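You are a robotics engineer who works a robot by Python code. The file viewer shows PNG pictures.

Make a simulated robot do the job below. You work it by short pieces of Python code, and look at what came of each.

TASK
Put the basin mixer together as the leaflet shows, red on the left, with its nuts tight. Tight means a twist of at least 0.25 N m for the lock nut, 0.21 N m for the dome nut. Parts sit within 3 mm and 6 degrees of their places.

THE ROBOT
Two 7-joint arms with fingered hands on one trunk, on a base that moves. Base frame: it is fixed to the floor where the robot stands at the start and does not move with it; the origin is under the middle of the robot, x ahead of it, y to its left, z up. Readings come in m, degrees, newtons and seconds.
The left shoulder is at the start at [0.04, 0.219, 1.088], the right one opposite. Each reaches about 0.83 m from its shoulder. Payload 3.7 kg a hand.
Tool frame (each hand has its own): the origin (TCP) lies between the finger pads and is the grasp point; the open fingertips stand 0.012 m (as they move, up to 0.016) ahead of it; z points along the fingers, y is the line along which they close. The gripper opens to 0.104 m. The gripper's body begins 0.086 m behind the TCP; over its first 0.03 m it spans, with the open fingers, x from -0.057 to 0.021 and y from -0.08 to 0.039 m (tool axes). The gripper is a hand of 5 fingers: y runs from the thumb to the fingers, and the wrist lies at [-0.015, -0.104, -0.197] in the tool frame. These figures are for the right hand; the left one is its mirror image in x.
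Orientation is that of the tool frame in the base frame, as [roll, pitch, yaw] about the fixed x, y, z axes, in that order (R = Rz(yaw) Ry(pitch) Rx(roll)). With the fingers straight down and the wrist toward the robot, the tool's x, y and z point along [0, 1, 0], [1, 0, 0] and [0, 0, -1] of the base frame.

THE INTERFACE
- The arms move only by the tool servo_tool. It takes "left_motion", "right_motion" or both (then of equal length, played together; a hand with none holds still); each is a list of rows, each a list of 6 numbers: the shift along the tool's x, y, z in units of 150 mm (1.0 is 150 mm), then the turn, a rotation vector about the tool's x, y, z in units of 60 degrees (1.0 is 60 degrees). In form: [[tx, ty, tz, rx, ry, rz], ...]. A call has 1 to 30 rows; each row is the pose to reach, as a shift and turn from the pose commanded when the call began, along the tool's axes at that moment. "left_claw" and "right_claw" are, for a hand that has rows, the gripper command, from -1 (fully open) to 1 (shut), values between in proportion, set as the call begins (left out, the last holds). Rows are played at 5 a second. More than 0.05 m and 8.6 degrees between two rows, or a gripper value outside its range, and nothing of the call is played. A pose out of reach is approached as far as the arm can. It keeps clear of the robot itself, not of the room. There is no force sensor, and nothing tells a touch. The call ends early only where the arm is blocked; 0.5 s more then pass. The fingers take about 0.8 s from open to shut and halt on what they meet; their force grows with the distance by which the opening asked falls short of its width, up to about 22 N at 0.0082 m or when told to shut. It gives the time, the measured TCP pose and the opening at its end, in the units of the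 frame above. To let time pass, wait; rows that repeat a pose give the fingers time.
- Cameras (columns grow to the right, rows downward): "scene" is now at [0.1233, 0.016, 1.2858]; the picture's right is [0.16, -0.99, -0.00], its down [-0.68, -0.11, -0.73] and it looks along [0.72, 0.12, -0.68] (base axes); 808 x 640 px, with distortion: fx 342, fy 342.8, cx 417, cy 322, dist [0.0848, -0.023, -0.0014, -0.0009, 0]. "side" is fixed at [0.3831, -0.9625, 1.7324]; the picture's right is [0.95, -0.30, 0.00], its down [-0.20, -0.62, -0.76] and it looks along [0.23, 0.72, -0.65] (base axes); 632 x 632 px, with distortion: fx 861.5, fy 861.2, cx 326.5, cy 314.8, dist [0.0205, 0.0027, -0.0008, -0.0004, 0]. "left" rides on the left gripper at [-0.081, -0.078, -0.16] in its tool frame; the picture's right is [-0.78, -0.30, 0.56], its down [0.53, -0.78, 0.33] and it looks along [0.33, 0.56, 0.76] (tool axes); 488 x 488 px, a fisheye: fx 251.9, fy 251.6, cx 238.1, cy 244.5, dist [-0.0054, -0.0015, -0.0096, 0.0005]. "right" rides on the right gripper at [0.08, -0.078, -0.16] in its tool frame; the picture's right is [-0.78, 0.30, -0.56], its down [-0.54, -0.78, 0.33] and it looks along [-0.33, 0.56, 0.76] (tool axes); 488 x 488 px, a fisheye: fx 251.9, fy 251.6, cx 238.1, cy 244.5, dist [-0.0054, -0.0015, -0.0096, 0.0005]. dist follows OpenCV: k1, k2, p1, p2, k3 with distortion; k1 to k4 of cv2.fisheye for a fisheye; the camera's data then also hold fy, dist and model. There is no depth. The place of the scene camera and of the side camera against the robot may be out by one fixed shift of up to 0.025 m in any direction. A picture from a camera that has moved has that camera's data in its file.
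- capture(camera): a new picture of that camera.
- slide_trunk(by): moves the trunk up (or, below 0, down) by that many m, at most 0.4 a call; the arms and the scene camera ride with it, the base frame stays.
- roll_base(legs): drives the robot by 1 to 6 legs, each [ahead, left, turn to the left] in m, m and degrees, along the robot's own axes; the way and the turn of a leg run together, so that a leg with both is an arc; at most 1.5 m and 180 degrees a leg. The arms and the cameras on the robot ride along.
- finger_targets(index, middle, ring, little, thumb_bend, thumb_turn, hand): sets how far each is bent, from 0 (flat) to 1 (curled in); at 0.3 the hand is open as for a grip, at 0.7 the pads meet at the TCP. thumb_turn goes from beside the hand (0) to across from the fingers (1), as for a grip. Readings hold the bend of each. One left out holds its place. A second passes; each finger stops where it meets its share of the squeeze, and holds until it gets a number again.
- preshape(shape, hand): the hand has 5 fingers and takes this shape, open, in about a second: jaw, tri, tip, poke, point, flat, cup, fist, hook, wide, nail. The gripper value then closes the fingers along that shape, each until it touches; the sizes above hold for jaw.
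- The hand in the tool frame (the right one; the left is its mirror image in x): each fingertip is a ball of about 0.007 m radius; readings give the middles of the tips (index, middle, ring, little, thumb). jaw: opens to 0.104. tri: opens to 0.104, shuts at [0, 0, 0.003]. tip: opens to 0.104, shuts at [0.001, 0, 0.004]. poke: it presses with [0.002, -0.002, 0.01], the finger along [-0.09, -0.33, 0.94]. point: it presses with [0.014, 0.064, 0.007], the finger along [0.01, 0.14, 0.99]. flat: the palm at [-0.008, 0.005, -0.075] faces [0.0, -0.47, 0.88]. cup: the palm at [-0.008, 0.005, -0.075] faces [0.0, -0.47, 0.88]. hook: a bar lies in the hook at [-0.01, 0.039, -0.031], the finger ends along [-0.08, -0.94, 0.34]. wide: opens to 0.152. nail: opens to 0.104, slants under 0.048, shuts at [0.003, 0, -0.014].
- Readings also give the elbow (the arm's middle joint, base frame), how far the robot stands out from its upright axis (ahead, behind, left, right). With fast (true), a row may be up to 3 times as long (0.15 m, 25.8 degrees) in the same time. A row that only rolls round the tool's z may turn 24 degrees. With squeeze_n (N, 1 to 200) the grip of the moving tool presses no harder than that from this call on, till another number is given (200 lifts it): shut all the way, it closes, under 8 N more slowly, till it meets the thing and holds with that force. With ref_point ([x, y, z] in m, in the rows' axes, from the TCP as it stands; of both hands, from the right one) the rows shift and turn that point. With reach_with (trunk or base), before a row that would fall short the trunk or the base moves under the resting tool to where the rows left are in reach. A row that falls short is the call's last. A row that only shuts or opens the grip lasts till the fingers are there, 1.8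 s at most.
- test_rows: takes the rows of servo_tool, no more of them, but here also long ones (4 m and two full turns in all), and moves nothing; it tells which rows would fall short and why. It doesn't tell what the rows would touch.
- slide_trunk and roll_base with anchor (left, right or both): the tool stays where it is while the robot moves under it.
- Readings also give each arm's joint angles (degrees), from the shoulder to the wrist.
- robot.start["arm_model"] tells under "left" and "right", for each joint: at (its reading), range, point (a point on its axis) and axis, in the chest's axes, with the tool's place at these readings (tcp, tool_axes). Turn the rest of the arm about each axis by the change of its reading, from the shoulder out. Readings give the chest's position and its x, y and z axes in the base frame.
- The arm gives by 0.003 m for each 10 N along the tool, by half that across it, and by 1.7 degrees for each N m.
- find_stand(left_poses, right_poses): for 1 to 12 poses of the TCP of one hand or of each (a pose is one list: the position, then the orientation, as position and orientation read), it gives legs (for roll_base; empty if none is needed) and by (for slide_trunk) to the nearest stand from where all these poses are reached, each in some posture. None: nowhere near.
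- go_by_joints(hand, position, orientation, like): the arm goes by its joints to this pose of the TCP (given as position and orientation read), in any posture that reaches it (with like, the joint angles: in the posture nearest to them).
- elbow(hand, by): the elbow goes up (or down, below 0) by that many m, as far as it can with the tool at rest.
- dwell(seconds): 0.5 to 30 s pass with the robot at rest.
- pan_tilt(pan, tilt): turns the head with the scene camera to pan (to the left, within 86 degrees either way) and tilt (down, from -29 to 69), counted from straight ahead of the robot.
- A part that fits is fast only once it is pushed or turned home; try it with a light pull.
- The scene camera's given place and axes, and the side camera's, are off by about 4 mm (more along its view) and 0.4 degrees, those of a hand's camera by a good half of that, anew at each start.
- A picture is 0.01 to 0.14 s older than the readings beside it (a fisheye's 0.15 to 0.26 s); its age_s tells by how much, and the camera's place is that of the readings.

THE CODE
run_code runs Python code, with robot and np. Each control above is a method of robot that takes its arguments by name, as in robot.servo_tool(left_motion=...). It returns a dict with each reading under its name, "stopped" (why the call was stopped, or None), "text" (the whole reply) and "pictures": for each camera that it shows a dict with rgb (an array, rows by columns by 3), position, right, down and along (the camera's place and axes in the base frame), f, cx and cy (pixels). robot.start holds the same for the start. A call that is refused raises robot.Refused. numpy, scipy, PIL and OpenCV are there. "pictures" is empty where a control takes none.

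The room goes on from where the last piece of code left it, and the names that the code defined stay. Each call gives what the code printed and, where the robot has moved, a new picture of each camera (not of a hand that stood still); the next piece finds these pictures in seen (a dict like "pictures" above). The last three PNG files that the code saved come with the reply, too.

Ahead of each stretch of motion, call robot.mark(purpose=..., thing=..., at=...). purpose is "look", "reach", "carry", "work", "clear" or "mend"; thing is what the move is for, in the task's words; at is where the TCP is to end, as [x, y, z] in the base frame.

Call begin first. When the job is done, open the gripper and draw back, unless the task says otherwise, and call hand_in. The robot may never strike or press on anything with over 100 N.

Request:
begin()

```text
The code runs in /workdir/runs/start0.
time_s: 0.0
left_position: [0.503, 0.2126, 1.0421]
left_orientation: [-179.9, 0.0, 90.0]
left_grip_width: 0.1036
left_shape: jaw
left_bend: [0.3, 0.3, 0.3, 0.3, 0.3, 0.97]
left_fingertips: [[-0.0061, 0.0572, 0.0028], [0.0112, 0.0595, 0.0039], [0.0277, 0.0602, 0.0006], [0.0424, 0.0564, -0.0193], [-0.0003, -0.0591, 0.002]]
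left_joint angles: [72.8, 36.6, -33.8, 108.7, 52.9, -114.4, 42.4]
left_elbow: [0.2925, 0.3977, 1.0275]
right_position: [0.5151, -0.2738, 1.0521]
right_orientation: [-179.8, -0.1, 90.0]
right_grip_width: 0.1038
right_shape: jaw
right_bend: [0.3, 0.3, 0.3, 0.3, 0.3, 0.97]
right_fingertips: [[0.0061, 0.0581, 0.0026], [-0.011, 0.0596, 0.0046], [-0.0283, 0.0587, -0.0001], [-0.0424, 0.0568, -0.0192], [-0.0004, -0.0588, 0.0018]]
right_joint angles: [71.1, 41.4, -27.7, 103.5, 53.6, -112.3, 32.3]
right_elbow: [0.28, -0.4208, 1.0243]
trunk travel left (down, up): [-0.325, 0.146]
robot x, y, heading: [-0.0009, -0.0017, -0.1]
stands out: [0.592, 0.386, 0.477, 0.501]
chest position: [0.0026, 0.0004, 1.0876]
chest axes: [[1.0, 0.0, -0.0021], [0.0, 1.0, 0.0002], [0.0021, -0.0002, 1.0]]
head pan, tilt: [9.2, 43.1]
at 0 s; pictures: scene, right, left, side
```

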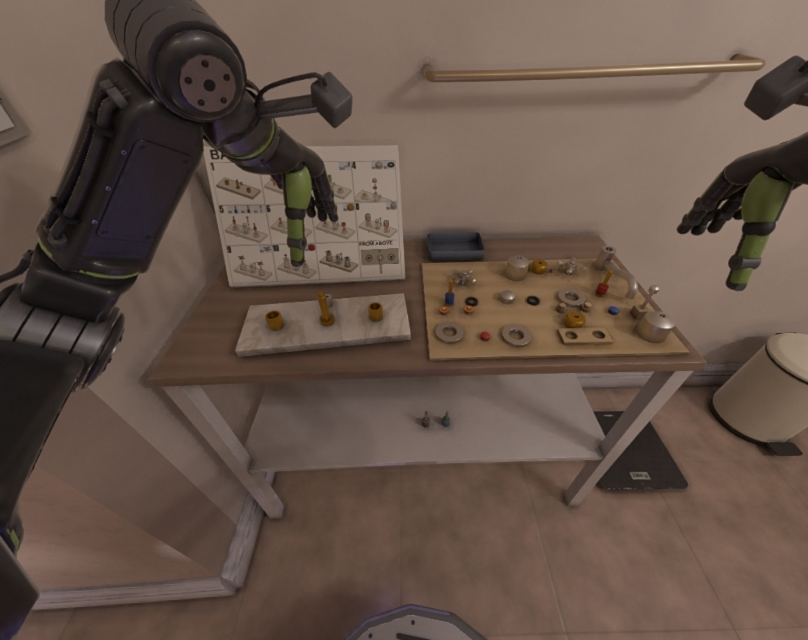

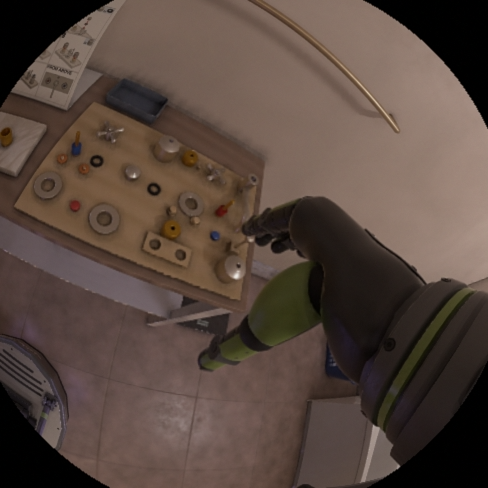

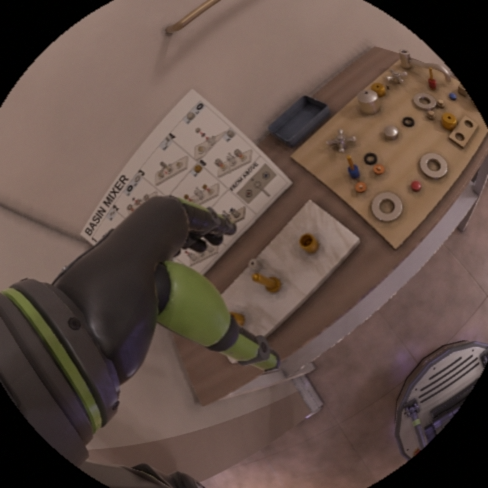

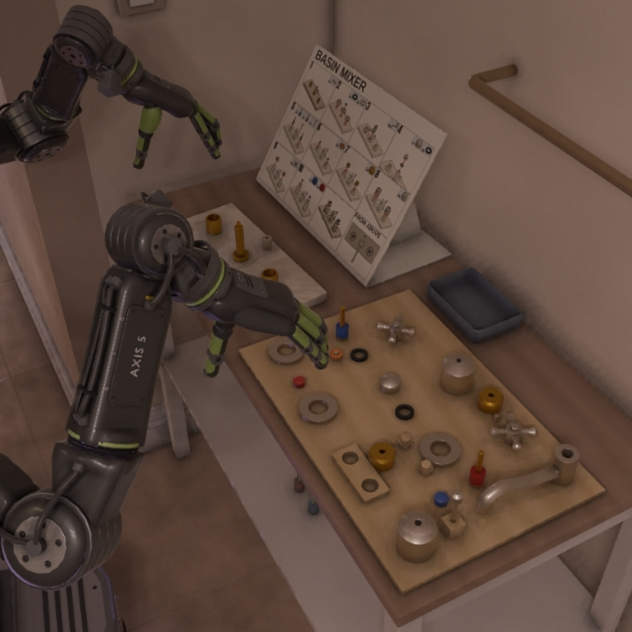

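```python
import numpy as np, cv2, json
from PIL import Image
S=robot.start
print(S.keys())
for k,v in S['pictures'].items():
    print(k,{a:(b if a!='rgb' else b.shape) for a,b in v.items()})
print(S['arm_model'])
def crop(p,x0,y0,x1,y1,s,name):
    im=Image.fromarray(p['rgb'] if isinstance(p,dict) else p).crop((x0,y0,x1,y1)).resize((int((x1-x0)*s),int((y1-y0)*s)),Image.LANCZOS)
    im.save(name)
P=S['pictures']
crop(P['scene'],195,135,415,295,6,'a.png')
crop(P['side'],245,35,455,295,5,'b.png')
crop(P['side'],230,270,620,600,3.5,'c.png')
```

```text
dict_keys(['stopped', 'text', 'time_s', 'left_position', 'left_orientation', 'left_grip_width', 'left_shape', 'left_bend', 'left_fingertips', 'left_joint angles', 'left_elbow', 'right_position', 'right_orientation', 'right_grip_width', 'right_shape', 'right_bend', 'right_fingertips', 'right_joint angles', 'right_elbow', 'trunk travel left (down, up)', 'robot x, y, heading', 'stands out', 'chest position', 'chest axes', 'head pan, tilt', 'pictures', 'arm_model'])
scene {'position': array([0.1233, 0.016 , 1.2858]), 'right': array([ 1.603e-01, -9.871e-01, -6.000e-04]), 'down': array([-0.6761, -0.1094, -0.7287]), 'along': array([ 0.7192,  0.1172, -0.6849]), 'f': 342.0, 'cx': 417.0, 'cy': 322.0, 'fy': 342.8, 'dist': array([ 0.0848, -0.023 , -0.0014, -0.0009,  0.    ]), 'model': 'radial', 'age_s': 0.025, 'rgb': (640, 808, 3)}
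right {'position': array([ 0.4378, -0.1941,  1.2121]), 'right': array([ 0.2971, -0.7763,  0.556 ]), 'down': array([-0.7776, -0.5347, -0.3309]), 'along': array([ 0.5542, -0.334 , -0.7625]), 'f': 251.9, 'cx': 238.1, 'cy': 244.5, 'fy': 251.6, 'dist': array([-0.0054, -0.0015, -0.0096,  0.0005]), 'model': 'fisheye', 'age_s': 0.243, 'rgb': (488, 488, 3)}
left {'position': array([0.4274, 0.1326, 1.2025]), 'right': array([-0.2961, -0.776 , -0.5569]), 'down': array([-0.7773,  0.5346, -0.3316]), 'along': array([ 0.5551,  0.3347, -0.7615]), 'f': 251.9, 'cx': 238.1, 'cy': 244.5, 'fy': 251.6, 'dist': array([-0.0054, -0.0015, -0.0096,  0.0005]), 'model': 'fisheye', 'age_s': 0.214, 'rgb': (488, 488, 3)}
side {'position': array([ 0.3831, -0.9625,  1.7324]), 'right': array([ 0.9533, -0.302 ,  0.    ]), 'down': array([-0.1969, -0.6216, -0.7582]), 'along': array([ 0.229 ,  0.7228, -0.652 ]), 'f': 861.5, 'cx': 326.5, 'cy': 314.8, 'fy': 861.2, 'dist': array([ 0.0205,  0.0027, -0.0008, -0.0004,  0.    ]), 'model': 'radial', 'age_s': 0.028, 'rgb': (632, 632, 3)}
{'left': {'at': [72.78, 36.56, -33.84, 108.65, 52.94, -114.38, 42.42], 'range': [[-66.0, 170.0], [-23.0, 147.0], [-147.0, 147.0], [2.0, 144.0], [-164.0, 164.0], [-115.0, 115.0], [-172.0, 172.0]], 'point': [[0.0377, 0.1509, 0.0006], [0.0377, 0.2194, 0.0006], [0.1107, 0.2761, -0.0219], [0.2924, 0.3994, -0.0604], [0.3374, 0.3502, 0.0085], [0.3944, 0.228, 0.1549], [0.4276, 0.228, 0.1111]], 'axis': [[0.0, -1.0, 0.0002], [0.2941, 0.0002, 0.9558], [-0.7677, -0.5956, 0.2363], [0.3092, -0.6673, -0.6776], [-0.2863, 0.6141, -0.7354], [-0.5373, -0.7384, -0.4074], [-0.6043, 0.0002, 0.7967]], 'slides': [False, False, False, False, False, False, False], 'tcp': [0.4995, 0.2129, -0.042], 'tool_axes': [[-0.0002, 1.0, -0.0003], [1.0, 0.0002, 0.0032], [0.0032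, -0.0003, -1.0]]}, 'right': {'at': [71.05, 41.36, -27.71, 103.52, 53.63, -112.3, 32.32], 'range': [[-66.0, 170.0], [-23.0, 147.0], [-147.0, 147.0], [2.0, 144.0], [-164.0, 164.0], [-115.0, 115.0], [-172.0, 172.0]], 'point': [[0.0377, -0.1504, 0.0007], [0.0377, -0.2189, 0.0007], [0.1053, -0.2818, -0.0223], [0.2746, -0.4215, -0.0613], [0.328, -0.3865, 0.0101], [0.4066, -0.2881, 0.1643], [0.4398, -0.2881, 0.1205]], 'axis': [[0.0, -1.0, 0.0002], [-0.3227, -0.0002, -0.9465], [0.7104, -0.6608, -0.2421], [-0.4036, -0.6643, 0.6291], [0.3945, 0.4941, 0.7748], [0.4253, -0.8456, 0.3226], [0.6039, -0.0004, -0.7971]], 'slides': [False, False, False, False, False, False, False], 'tcp': [0.5115, -0.2731, -0.0327], 'tool_axes': [[0.0009, 1.0, 0.0003], [1.0, -0.0009, 0.0026], [0.0026, 0.0003, -1.0]]}}
at 0 s; pictures: a.png, b.png, c.png
```

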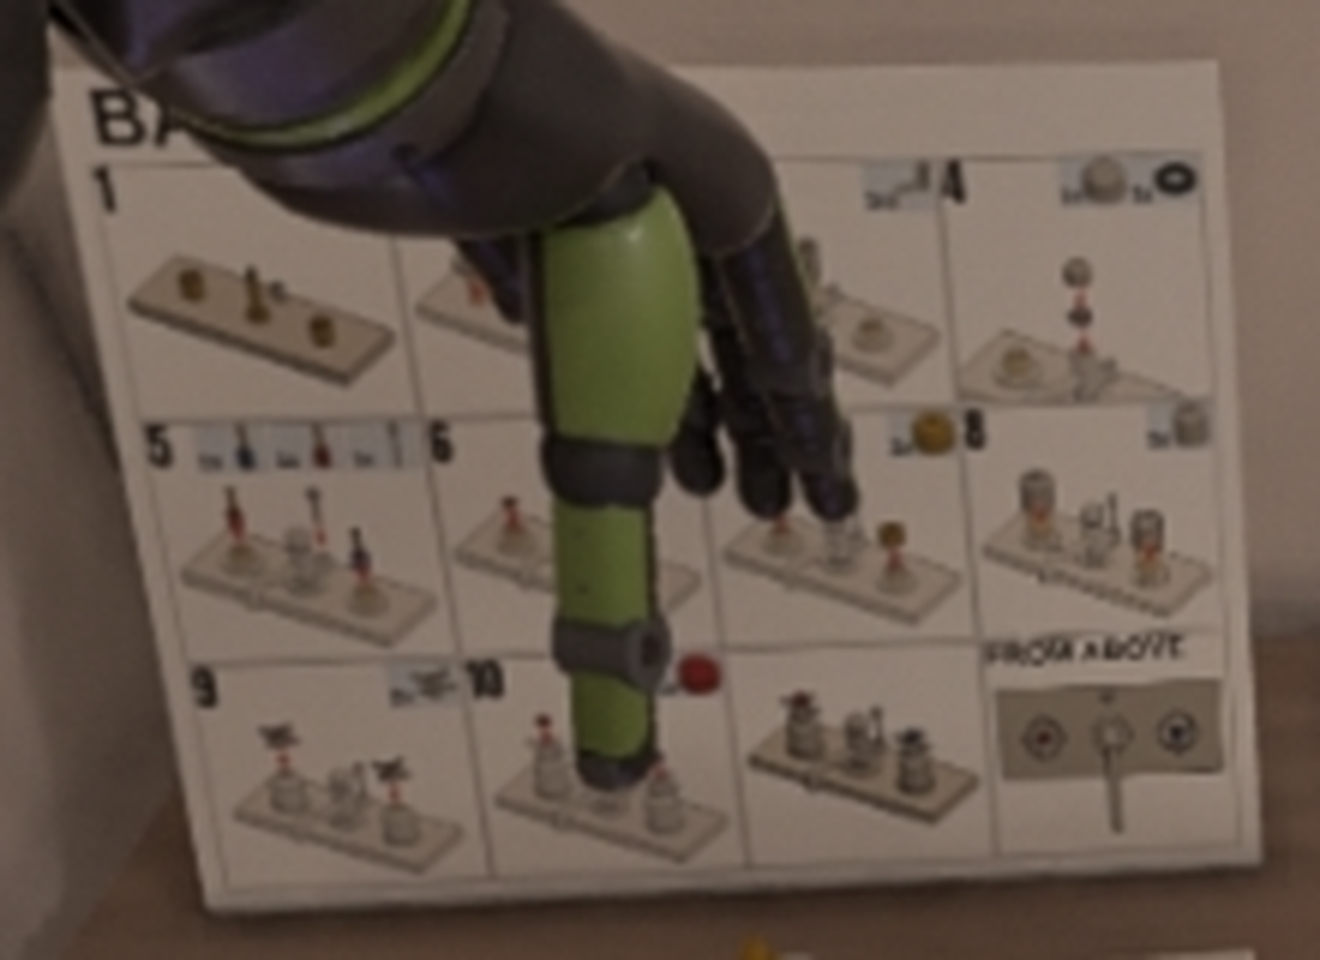

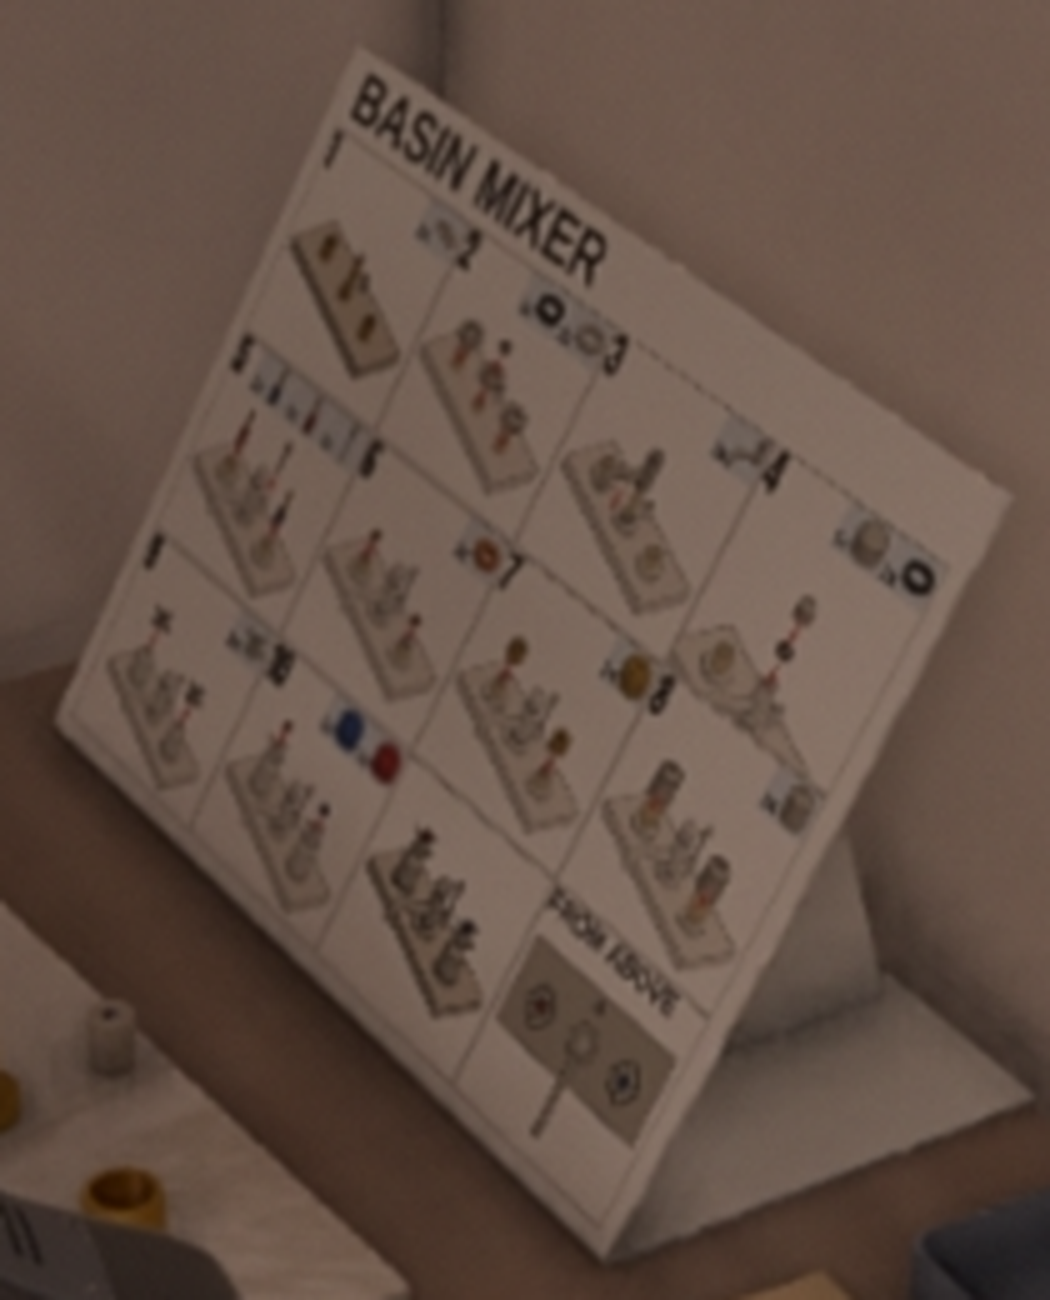

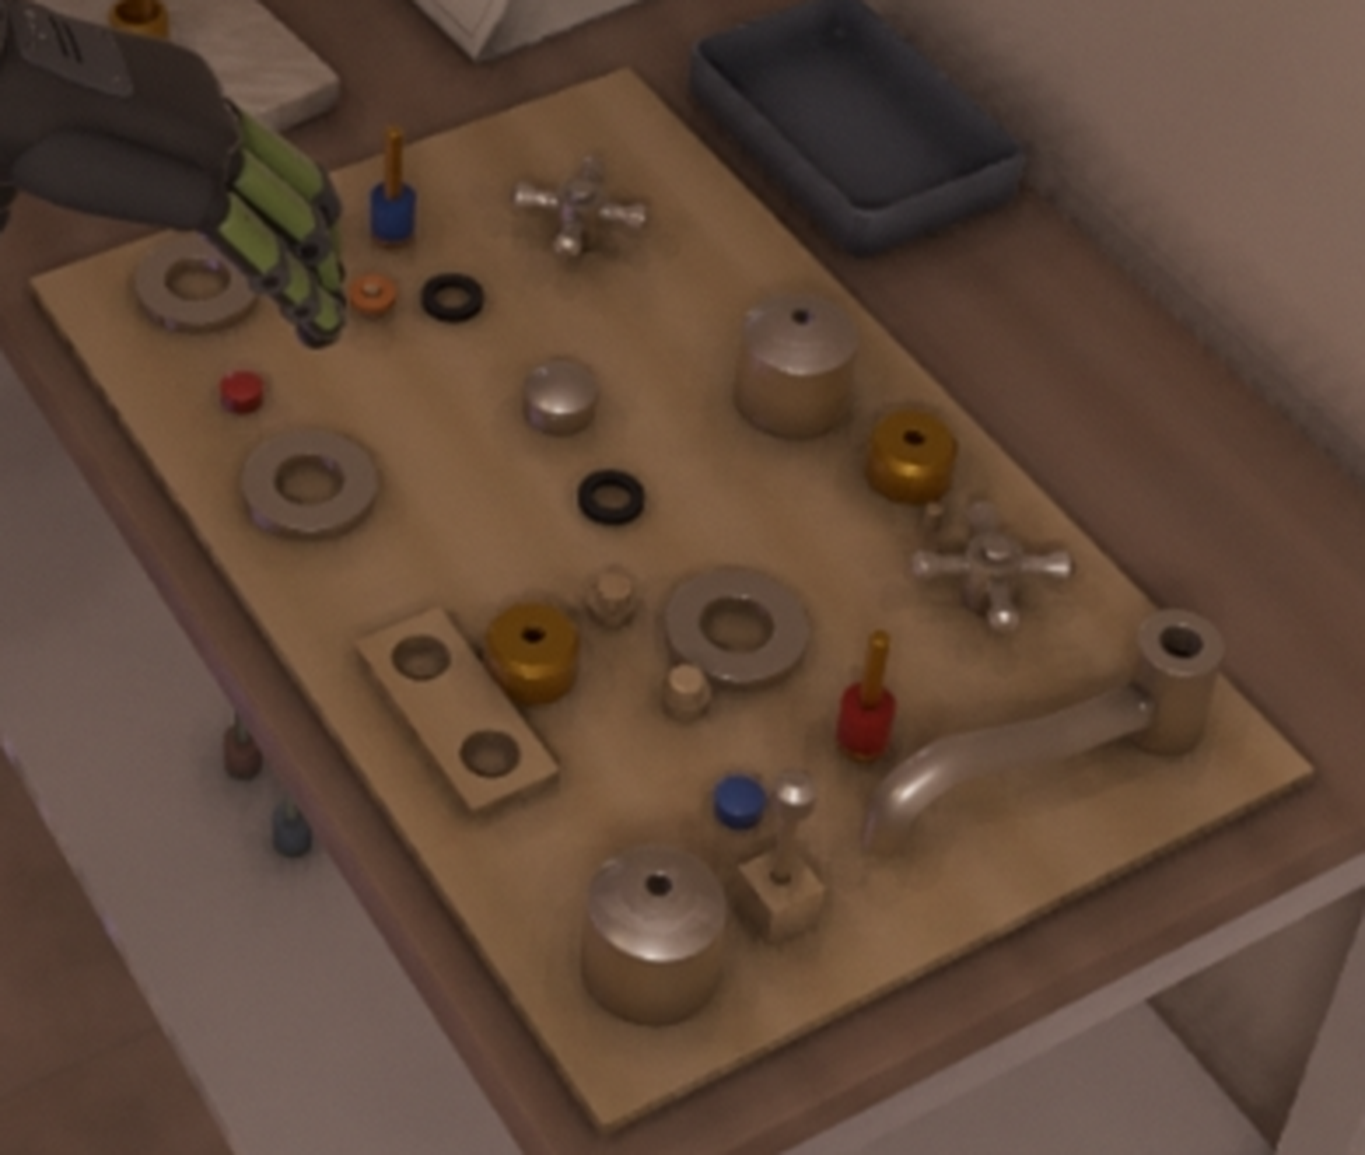

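```python
import time
from scipy.spatial.transform import Rotation as Rot
from scipy.optimize import least_squares
def camR(p): 
    R=np.array([p['right'],p['down'],p['along']],float).T
    u,s,vt=np.linalg.svd(R); return u@vt
def K_(p): return np.array([[p['f'],0,p['cx']],[0,p['fy'],p['cy']],[0,0,1.]])
def proj(p,X):
    X=np.asarray(X,float); sh=X.shape[:-1]; X=X.reshape(-1,3)
    c=(X-np.asarray(p['position']))@camR(p)
    d=p['dist']
    if p['model']=='fisheye':
        r=np.hypot(c[:,0],c[:,1]); th=np.arctan2(r,c[:,2]); t2=th*th
        td=th*(1+d[0]*t2+d[1]*t2**2+d[2]*t2**3+d[3]*t2**4)
        x=c[:,0]*td/np.maximum(r,1e-12); y=c[:,1]*td/np.maximum(r,1e-12)
    else:
        a=c[:,0]/c[:,2]; b=c[:,1]/c[:,2]; r2=a*a+b*b
        k=1+d[0]*r2+d[1]*r2**2+d[4]*r2**3
        x=a*k+2*d[2]*a*b+d[3]*(r2+2*a*a); y=b*k+d[2]*(r2+2*b*b)+2*d[3]*a*b
    return np.stack([p['f']*x+p['cx'],p['fy']*y+p['cy']],-1).reshape(sh+(2,))
def ray(p,uv):
    uv=np.asarray(uv,float).reshape(-1,1,2)
    if p['model']=='fisheye':
        x=(uv[:,0,0]-p['cx'])/p['f']; y=(uv[:,0,1]-p['cy'])/p['fy']; td=np.hypot(x,y); th=td.copy(); d=p['dist']
        for _ in range(20):
            t2=th*th; th=td/(1+d[0]*t2+d[1]*t2**2+d[2]*t2**3+d[3]*t2**4)
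        s=np.sin(th)/np.maximum(td,1e-12); c=np.stack([x*s,y*s,np.cos(th)],-1)
    else:
        n=cv2.undistortPointsIter(uv,K_(p),np.asarray(p['dist'],float),None,None,(cv2.TERM_CRITERIA_COUNT,50,1e-9))[:,0]
        c=np.c_[n,np.ones(len(n))]; c/=np.linalg.norm(c,axis=1)[:,None]
    return (c@camR(p).T).squeeze()
def onz(p,uv,z):
    d=ray(p,uv); o=np.asarray(p['position']); return o+d*((z-o[2])/d[...,2])[...,None]
def tri(obs):
    A=np.zeros((3,3)); b=np.zeros(3)
    for p,uv in obs:
        d=ray(p,uv); M=np.eye(3)-np.outer(d,d); A+=M; b+=M@p['position']
    X=np.linalg.solve(A,b)
    return X,[np.round(proj(p,X)-uv,1) for p,uv in obs]
def enh(a,g=0.8):
    a=a.astype(float); lo=np.percentile(a,0.3); hi=np.percentile(a,99.8)
    return (np.clip((a-lo)/(hi-lo),0,1)**g*255).astype(np.uint8)
from PIL import ImageDraw
def zoom(p,x0,y0,x1,y1,s,name,pts=None,grid=10,lines=None,g=0.9):
    rgb=p['rgb'] if isinstance(p,dict) else p
    x0,y0,x1,y1=[int(round(v)) for v in (x0,y0,x1,y1)]
    im=Image.fromarray(rgb).crop((x0,y0,x1,y1))
    im=Image.fromarray(enh(np.array(im),g)).resize((int((x1-x0)*s),int((y1-y0)*s)),Image.BICUBIC)
    d=ImageDraw.Draw(im); T=lambda u,v:((u-x0+.5)*s,(v-y0+.5)*s)
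    if grid:
        for u in range((x0//grid+1)*grid,x1,grid):
            X=T(u,0)[0]; d.line([X,0,X,6],fill=(0,255,0)); d.text((X-8,7),str(u),fill=(0,255,0))
        for v in range((y0//grid+1)*grid,y1,grid):
            Y=T(0,v)[1]; d.line([0,Y,6,Y],fill=(0,255,0)); d.text((8,Y-5),str(v),fill=(0,255,0))
    if pts is not None:
        for u,v in np.asarray(pts).reshape(-1,2):
            X,Y=T(u,v); d.line([X-4,Y,X+4,Y],fill=(0,255,255)); d.line([X,Y-4,X,Y+4],fill=(0,255,255))
    if lines is not None:
        for L in lines:
            for u,v in L:
                X,Y=T(u,v); d.ellipse([X-.8,Y-.8,X+.8,Y+.8],fill=(0,255,0))
    if name: im.save(name)
    return im
np.set_printoptions(precision=4,suppress=True,linewidth=150)
zoom(P['scene'],410,225,710,375,5,'a.png',grid=20)
zoom(P['right'],0,70,280,320,5,'b.png',grid=20)
zoom(P['left'],170,30,488,380,4,'c.png',grid=20)
```

```text
at 0 s; pictures: a.png, b.png, c.png
```

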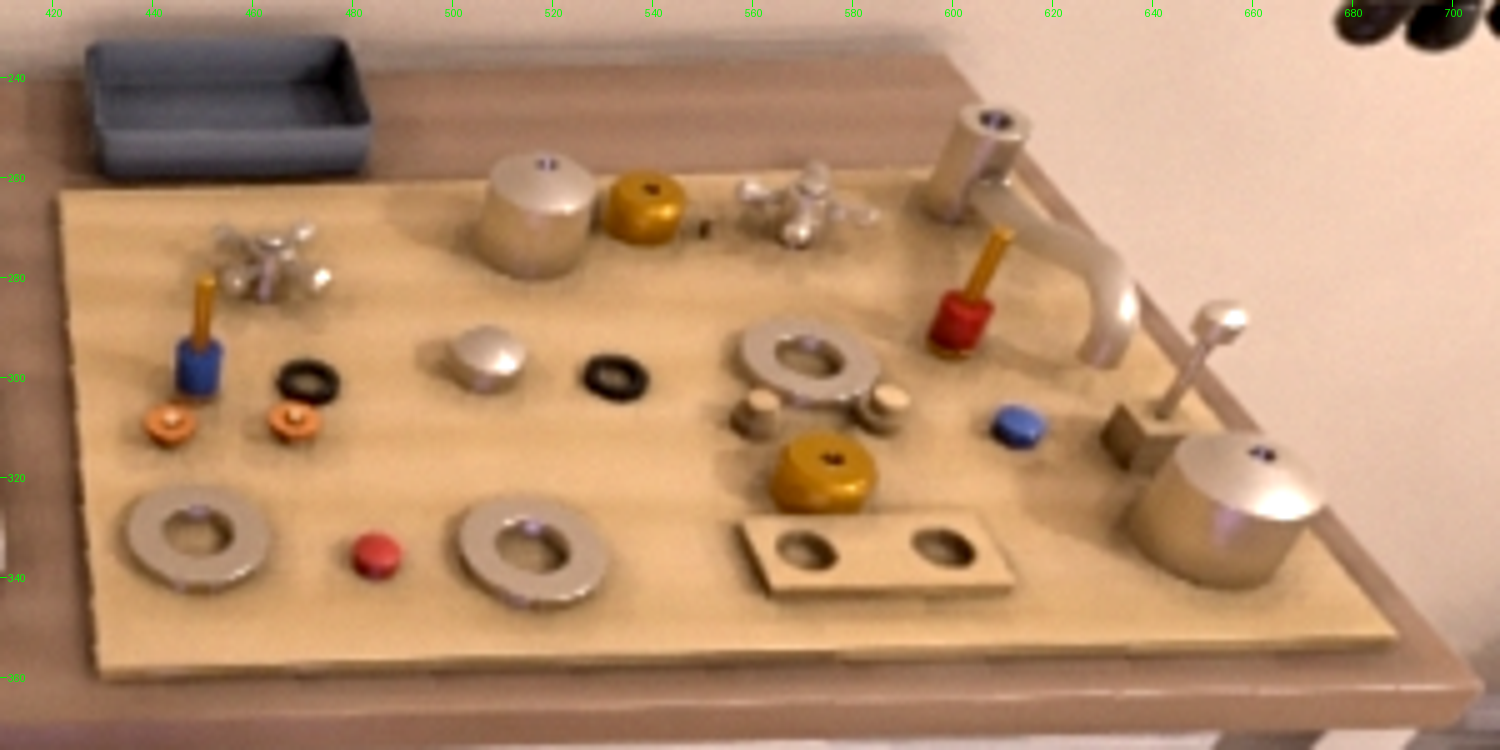

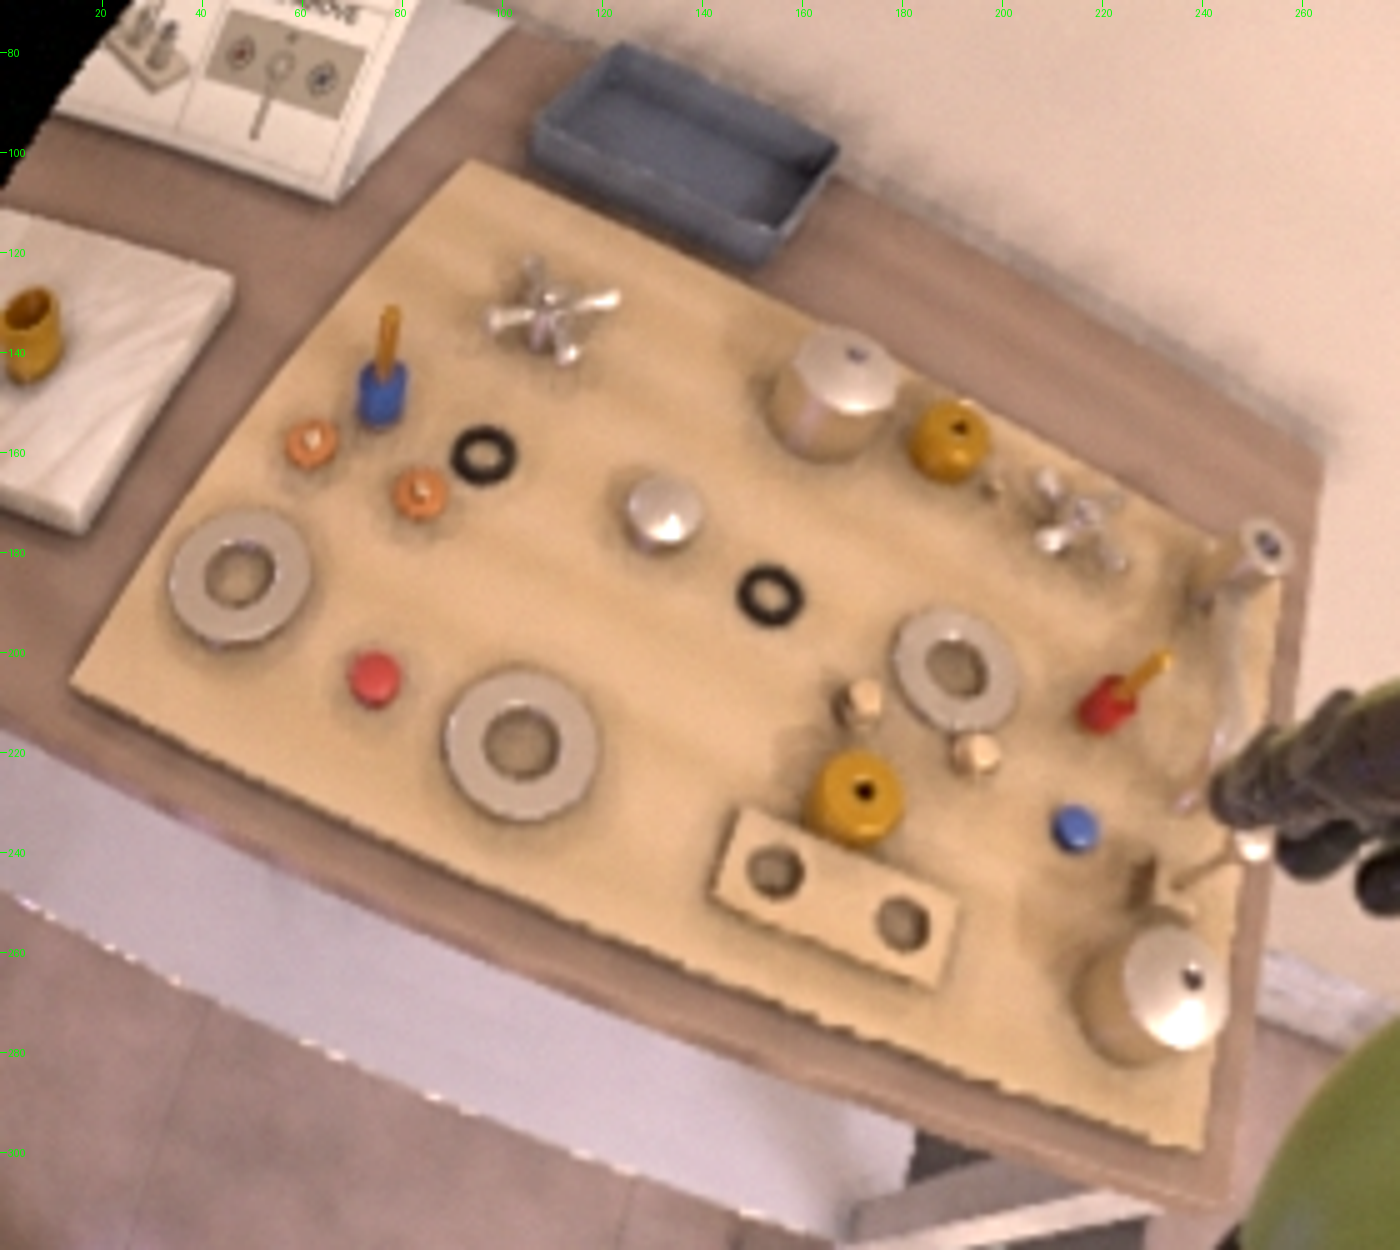

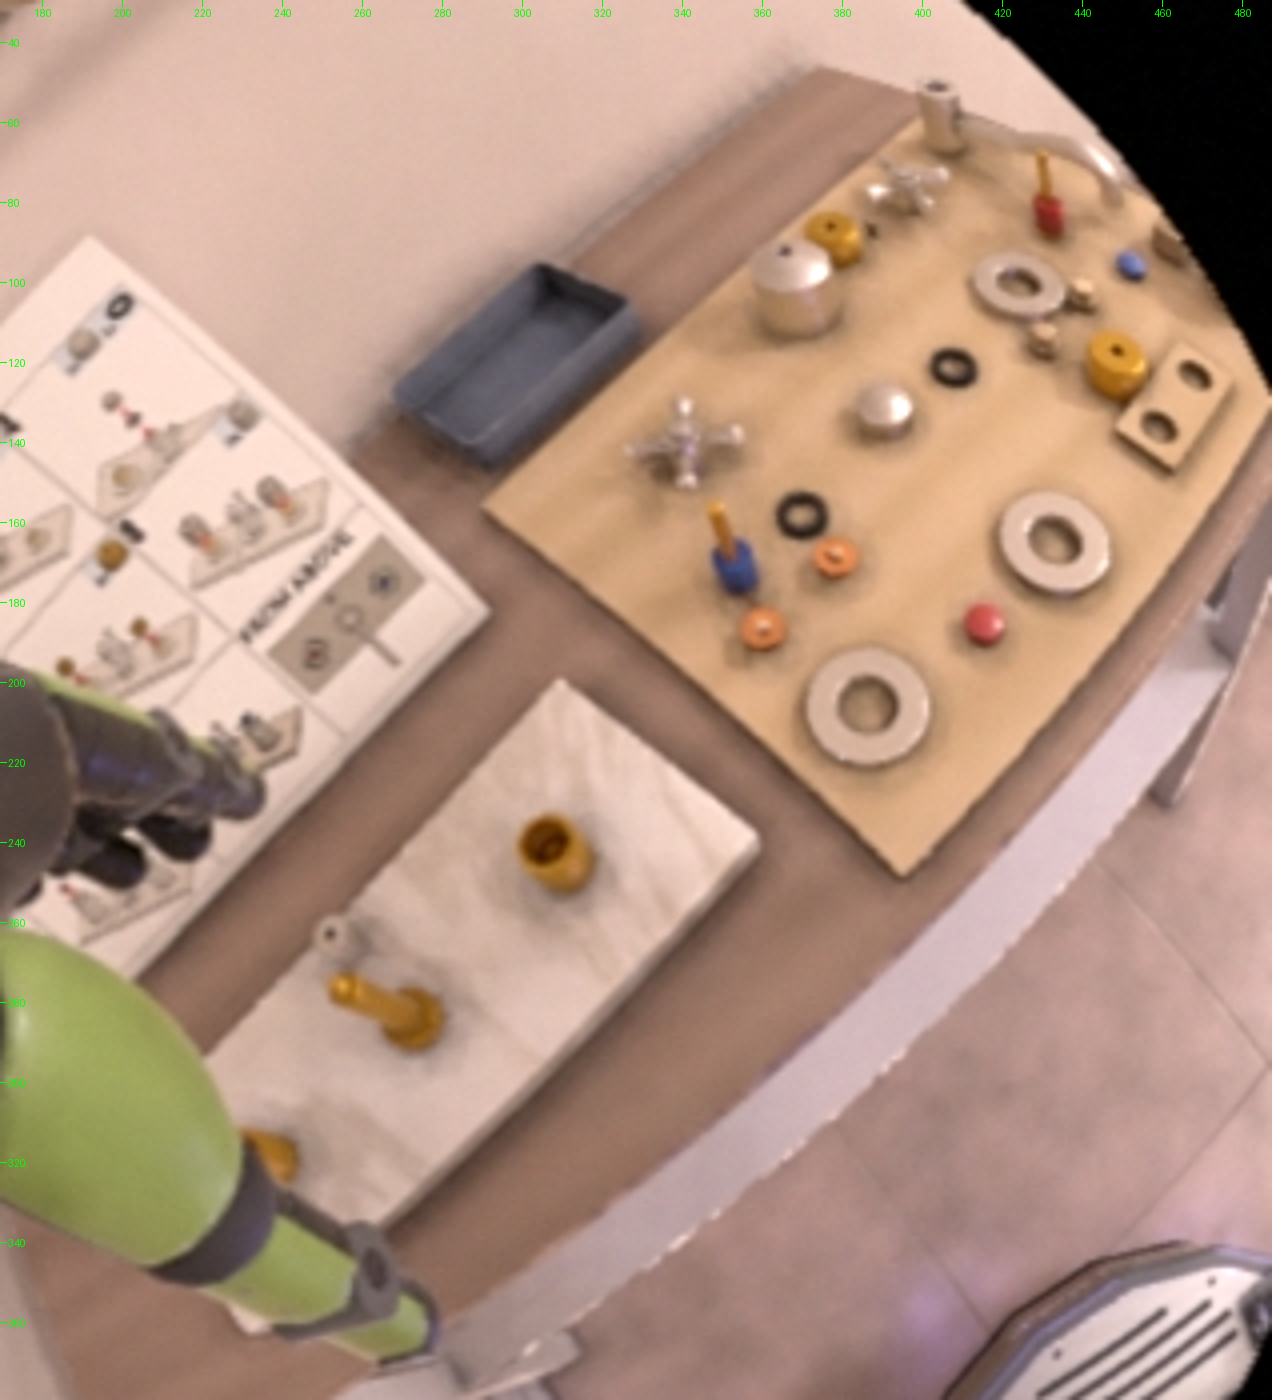

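```python
import pickle
pickle.dump(S,open('start.pkl','wb'))
def Z(x0,y0,s): return lambda X,Y:np.array([x0+X/s-.5,y0+Y/s-.5])
zs=Z(410,225,5); zr=Z(0,70,5); zl=Z(170,30,4); zd=Z(230,270,3.5)
L0={
'oA':dict(scene=zs(308,382),right=zr(483,455),left=zl(802,515),side=zd(453,297)),
'oB':dict(scene=zs(616,378),right=zr(770,596),left=zl(953,368),side=zd(611,497)),
'sh1':dict(scene=zs(546,163),right=zr(857,354),left=zl(785,251),side=zd(800,316)),
'sh2':dict(scene=zs(1263,454),right=zr(1192,978),side=zd(658,884)),
'n1':dict(scene=zs(652,189),right=zr(960,428),left=zl(830,226),side=zd(914,437)),
'n2':dict(scene=zs(833,459),right=zr(864,791),left=zl(1117,351),side=zd(533,635)),
'sp':dict(scene=zs(995,120),right=zr(1267,545),left=zl(937,87),side=zd(1181,641)),
'mFL':dict(scene=zs(60,192),right=zr(470,158),left=zl(482,507),side=zd(625,68)),
'mNL':dict(scene=zs(98,670),right=zr(70,682),left=zl(903,875),side=zd(31,283)),
'mNR':dict(scene=zs(1397,635),right=zr(1201,1150),side=zd(606,1128)),
'w1':dict(scene=zs(171,417),right=zr(313,438),left=zl(762,628)),
'w2':dict(scene=zs(295,414),right=zr(422,489),left=zl(834,553),side=zd(372,290)),
'capR':dict(scene=zs(377,552),right=zr(375,678),left=zl(984,622),side=zd(242,388)),
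'capB':dict(scene=zs(1020,424),right=zr(1077,828),left=zl(1131,263),side=zd(740,798)),
'cB':dict(scene=zs(205,279),right=zr(391,312),left=zl(716,508),side=zd(394,132)),
'cR':dict(scene=zs(1003,232),right=zr(1165,657),left=zl(1042,154),side=zd(880,636)),
'f1':dict(scene=zs(198,533),right=zr(240,575),left=zl(867,704),side=zd(197,281)),
'f2':dict(scene=zs(532,547),right=zr(521,743),left=zl(1055,539),side=zd(309,479)),
'f3':dict(scene=zs(808,357),right=zr(956,669),left=zl(1018,282),side=zd(737,622)),
'dome':dict(scene=zs(490,348),right=zr(665,509),left=zl(885,404),side=zd(561,386)),
'rod':dict(scene=zs(1222,321),right=zr(1254,843),side=zd(793,792)),
'h1':dict(scene=zs(272,243),right=zr(549,300),left=zl(684,440),side=zd(583,190)),
'h2':dict(scene=zs(814,186),right=zr(1082,515),left=zl(905,180),side=zd(995,548)),
}
for k,o in L0.items():
    X,r=tri([(P[c],uv) for c,uv in o.items()]); 
    X2=tri([(P[c],uv) for c,uv in o.items() if c in('left','right')])[0] if 'left' in o else None
    print(k,X,X2,np.array(r).tolist())
zoom(P['scene'],225,280,425,370,7,'a.png',grid=10)
zoom(P['side'],170,190,340,320,8,'b.png',grid=10)
zoom(P['scene'],400,395,470,445,12,'c.png',grid=10)
```

```text
oA [ 0.7325 -0.0174  0.7798] [ 0.7296 -0.022   0.7731] [[3.4, 3.7], [-0.1, -4.4], [-2.7, -1.2], [-2.8, 1.5]]
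oB [ 0.7561 -0.1548  0.7798] [ 0.7535 -0.1603  0.7725] [[3.7, 3.9], [-0.2, -4.5], [-2.4, -1.4], [-3.0, 1.3]]
sh1 [ 0.8554 -0.1207  0.8266] [ 0.8522 -0.1265  0.8212] [[4.0, 3.8], [-0.3, -4.0], [-3.0, -0.9], [-2.4, 1.5]]
sh2 [ 0.6874 -0.3738  0.8273] None [[4.5, 4.0], [0.0, -5.6], [-1.8, -0.5]]
n1 [ 0.8849 -0.1782  0.7986] [ 0.8802 -0.1834  0.7942] [[3.7, 3.6], [0.1, -3.7], [-2.8, -0.9], [-2.9, 1.7]]
n2 [ 0.6911 -0.2306  0.7995] [ 0.6878 -0.2363  0.7926] [[4.2, 4.3], [-0.3, -4.7], [-2.3, -1.8], [-3.5, 0.6]]
sp [ 0.9183 -0.3329  0.8287] [ 0.9109 -0.3374  0.8259] [[4.8, 4.0], [0.3, -3.8], [-2.9, -0.9], [-3.8, 1.4]]
mFL [0.8732 0.1183 0.7752] [0.8699 0.1135 0.7704] [[2.9, 3.3], [0.0, -3.0], [-2.9, -0.6], [-1.7, 1.7]]
mNL [0.551  0.0553 0.7767] [0.548  0.0522 0.7686] [[3.5, 3.7], [-0.6, -4.6], [-2.1, -1.5], [-2.8, 0.7]]
mNR [ 0.6486 -0.43    0.7765] None [[5.1, 4.5], [0.1, -5.0], [-1.7, -1.5]]
w1 [0.6816 0.0411 0.7929] [0.6839 0.0379 0.781 ] [[3.3, 4.4], [-1.7, -3.9], [-1.6, -1.4]]
w2 [ 0.6957 -0.0122  0.7907] [ 0.6939 -0.0166  0.7824] [[3.4, 4.1], [-0.5, -4.6], [-2.5, -1.5], [-2.4, 1.2]]
capR [ 0.6226 -0.049   0.7853] [ 0.6202 -0.0535  0.7763] [[3.5, 4.0], [-0.7, -5.1], [-2.1, -1.8], [-2.9, 1.1]]
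capB [ 0.7434 -0.3194  0.785 ] [ 0.7383 -0.3247  0.7804] [[4.8, 4.3], [0.1, -4.3], [-2.4, -1.4], [-4.0, 0.5]]
cB [0.7201 0.0329 0.8408] [0.7169 0.0282 0.8349] [[3.4, 3.9], [-0.1, -4.4], [-3.5, -1.4], [-2.7, 1.9]]
cR [ 0.8021 -0.3051  0.8413] [ 0.7977 -0.3113  0.8356] [[4.7, 4.4], [0.0, -4.6], [-2.8, -1.7], [-4.1, 1.6]]
f1 [0.623  0.0238 0.7849] [0.6212 0.0201 0.7761] [[3.3, 3.7], [-0.6, -4.7], [-2.0, -1.4], [-2.3, 1.1]]
f2 [ 0.6344 -0.1107  0.7863] [ 0.6316 -0.1157  0.7782] [[3.8, 4.1], [-0.6, -5.0], [-2.1, -1.8], [-3.1, 0.8]]
f3 [ 0.777  -0.239   0.7852] [ 0.773  -0.2448  0.7792] [[4.2, 4.1], [0.0, -4.6], [-2.4, -1.3], [-3.7, 1.2]]
dome [ 0.7538 -0.0973  0.7915] [ 0.7506 -0.1028  0.7844] [[3.7, 4.1], [-0.2, -4.6], [-3.0, -1.7], [-3.3, 1.8]]
rod [ 0.7415 -0.367   0.8497] None [[4.7, 3.5], [-0.7, -5.5], [-1.3, 0.1]]
h1 [0.8028 0.0068 0.8031] [0.7981 0.0023 0.7962] [[2.7, 4.1], [0.5, -4.3], [-3.6, -2.0], [-3.6, 3.0]]
h2 [ 0.8838 -0.2503  0.8039] [ 0.8786 -0.2555  0.7966] [[3.1, 4.9], [0.8, -4.5], [-3.0, -1.9], [-4.2, 2.3]]
at 0 s; pictures: a.png, b.png, c.png
```

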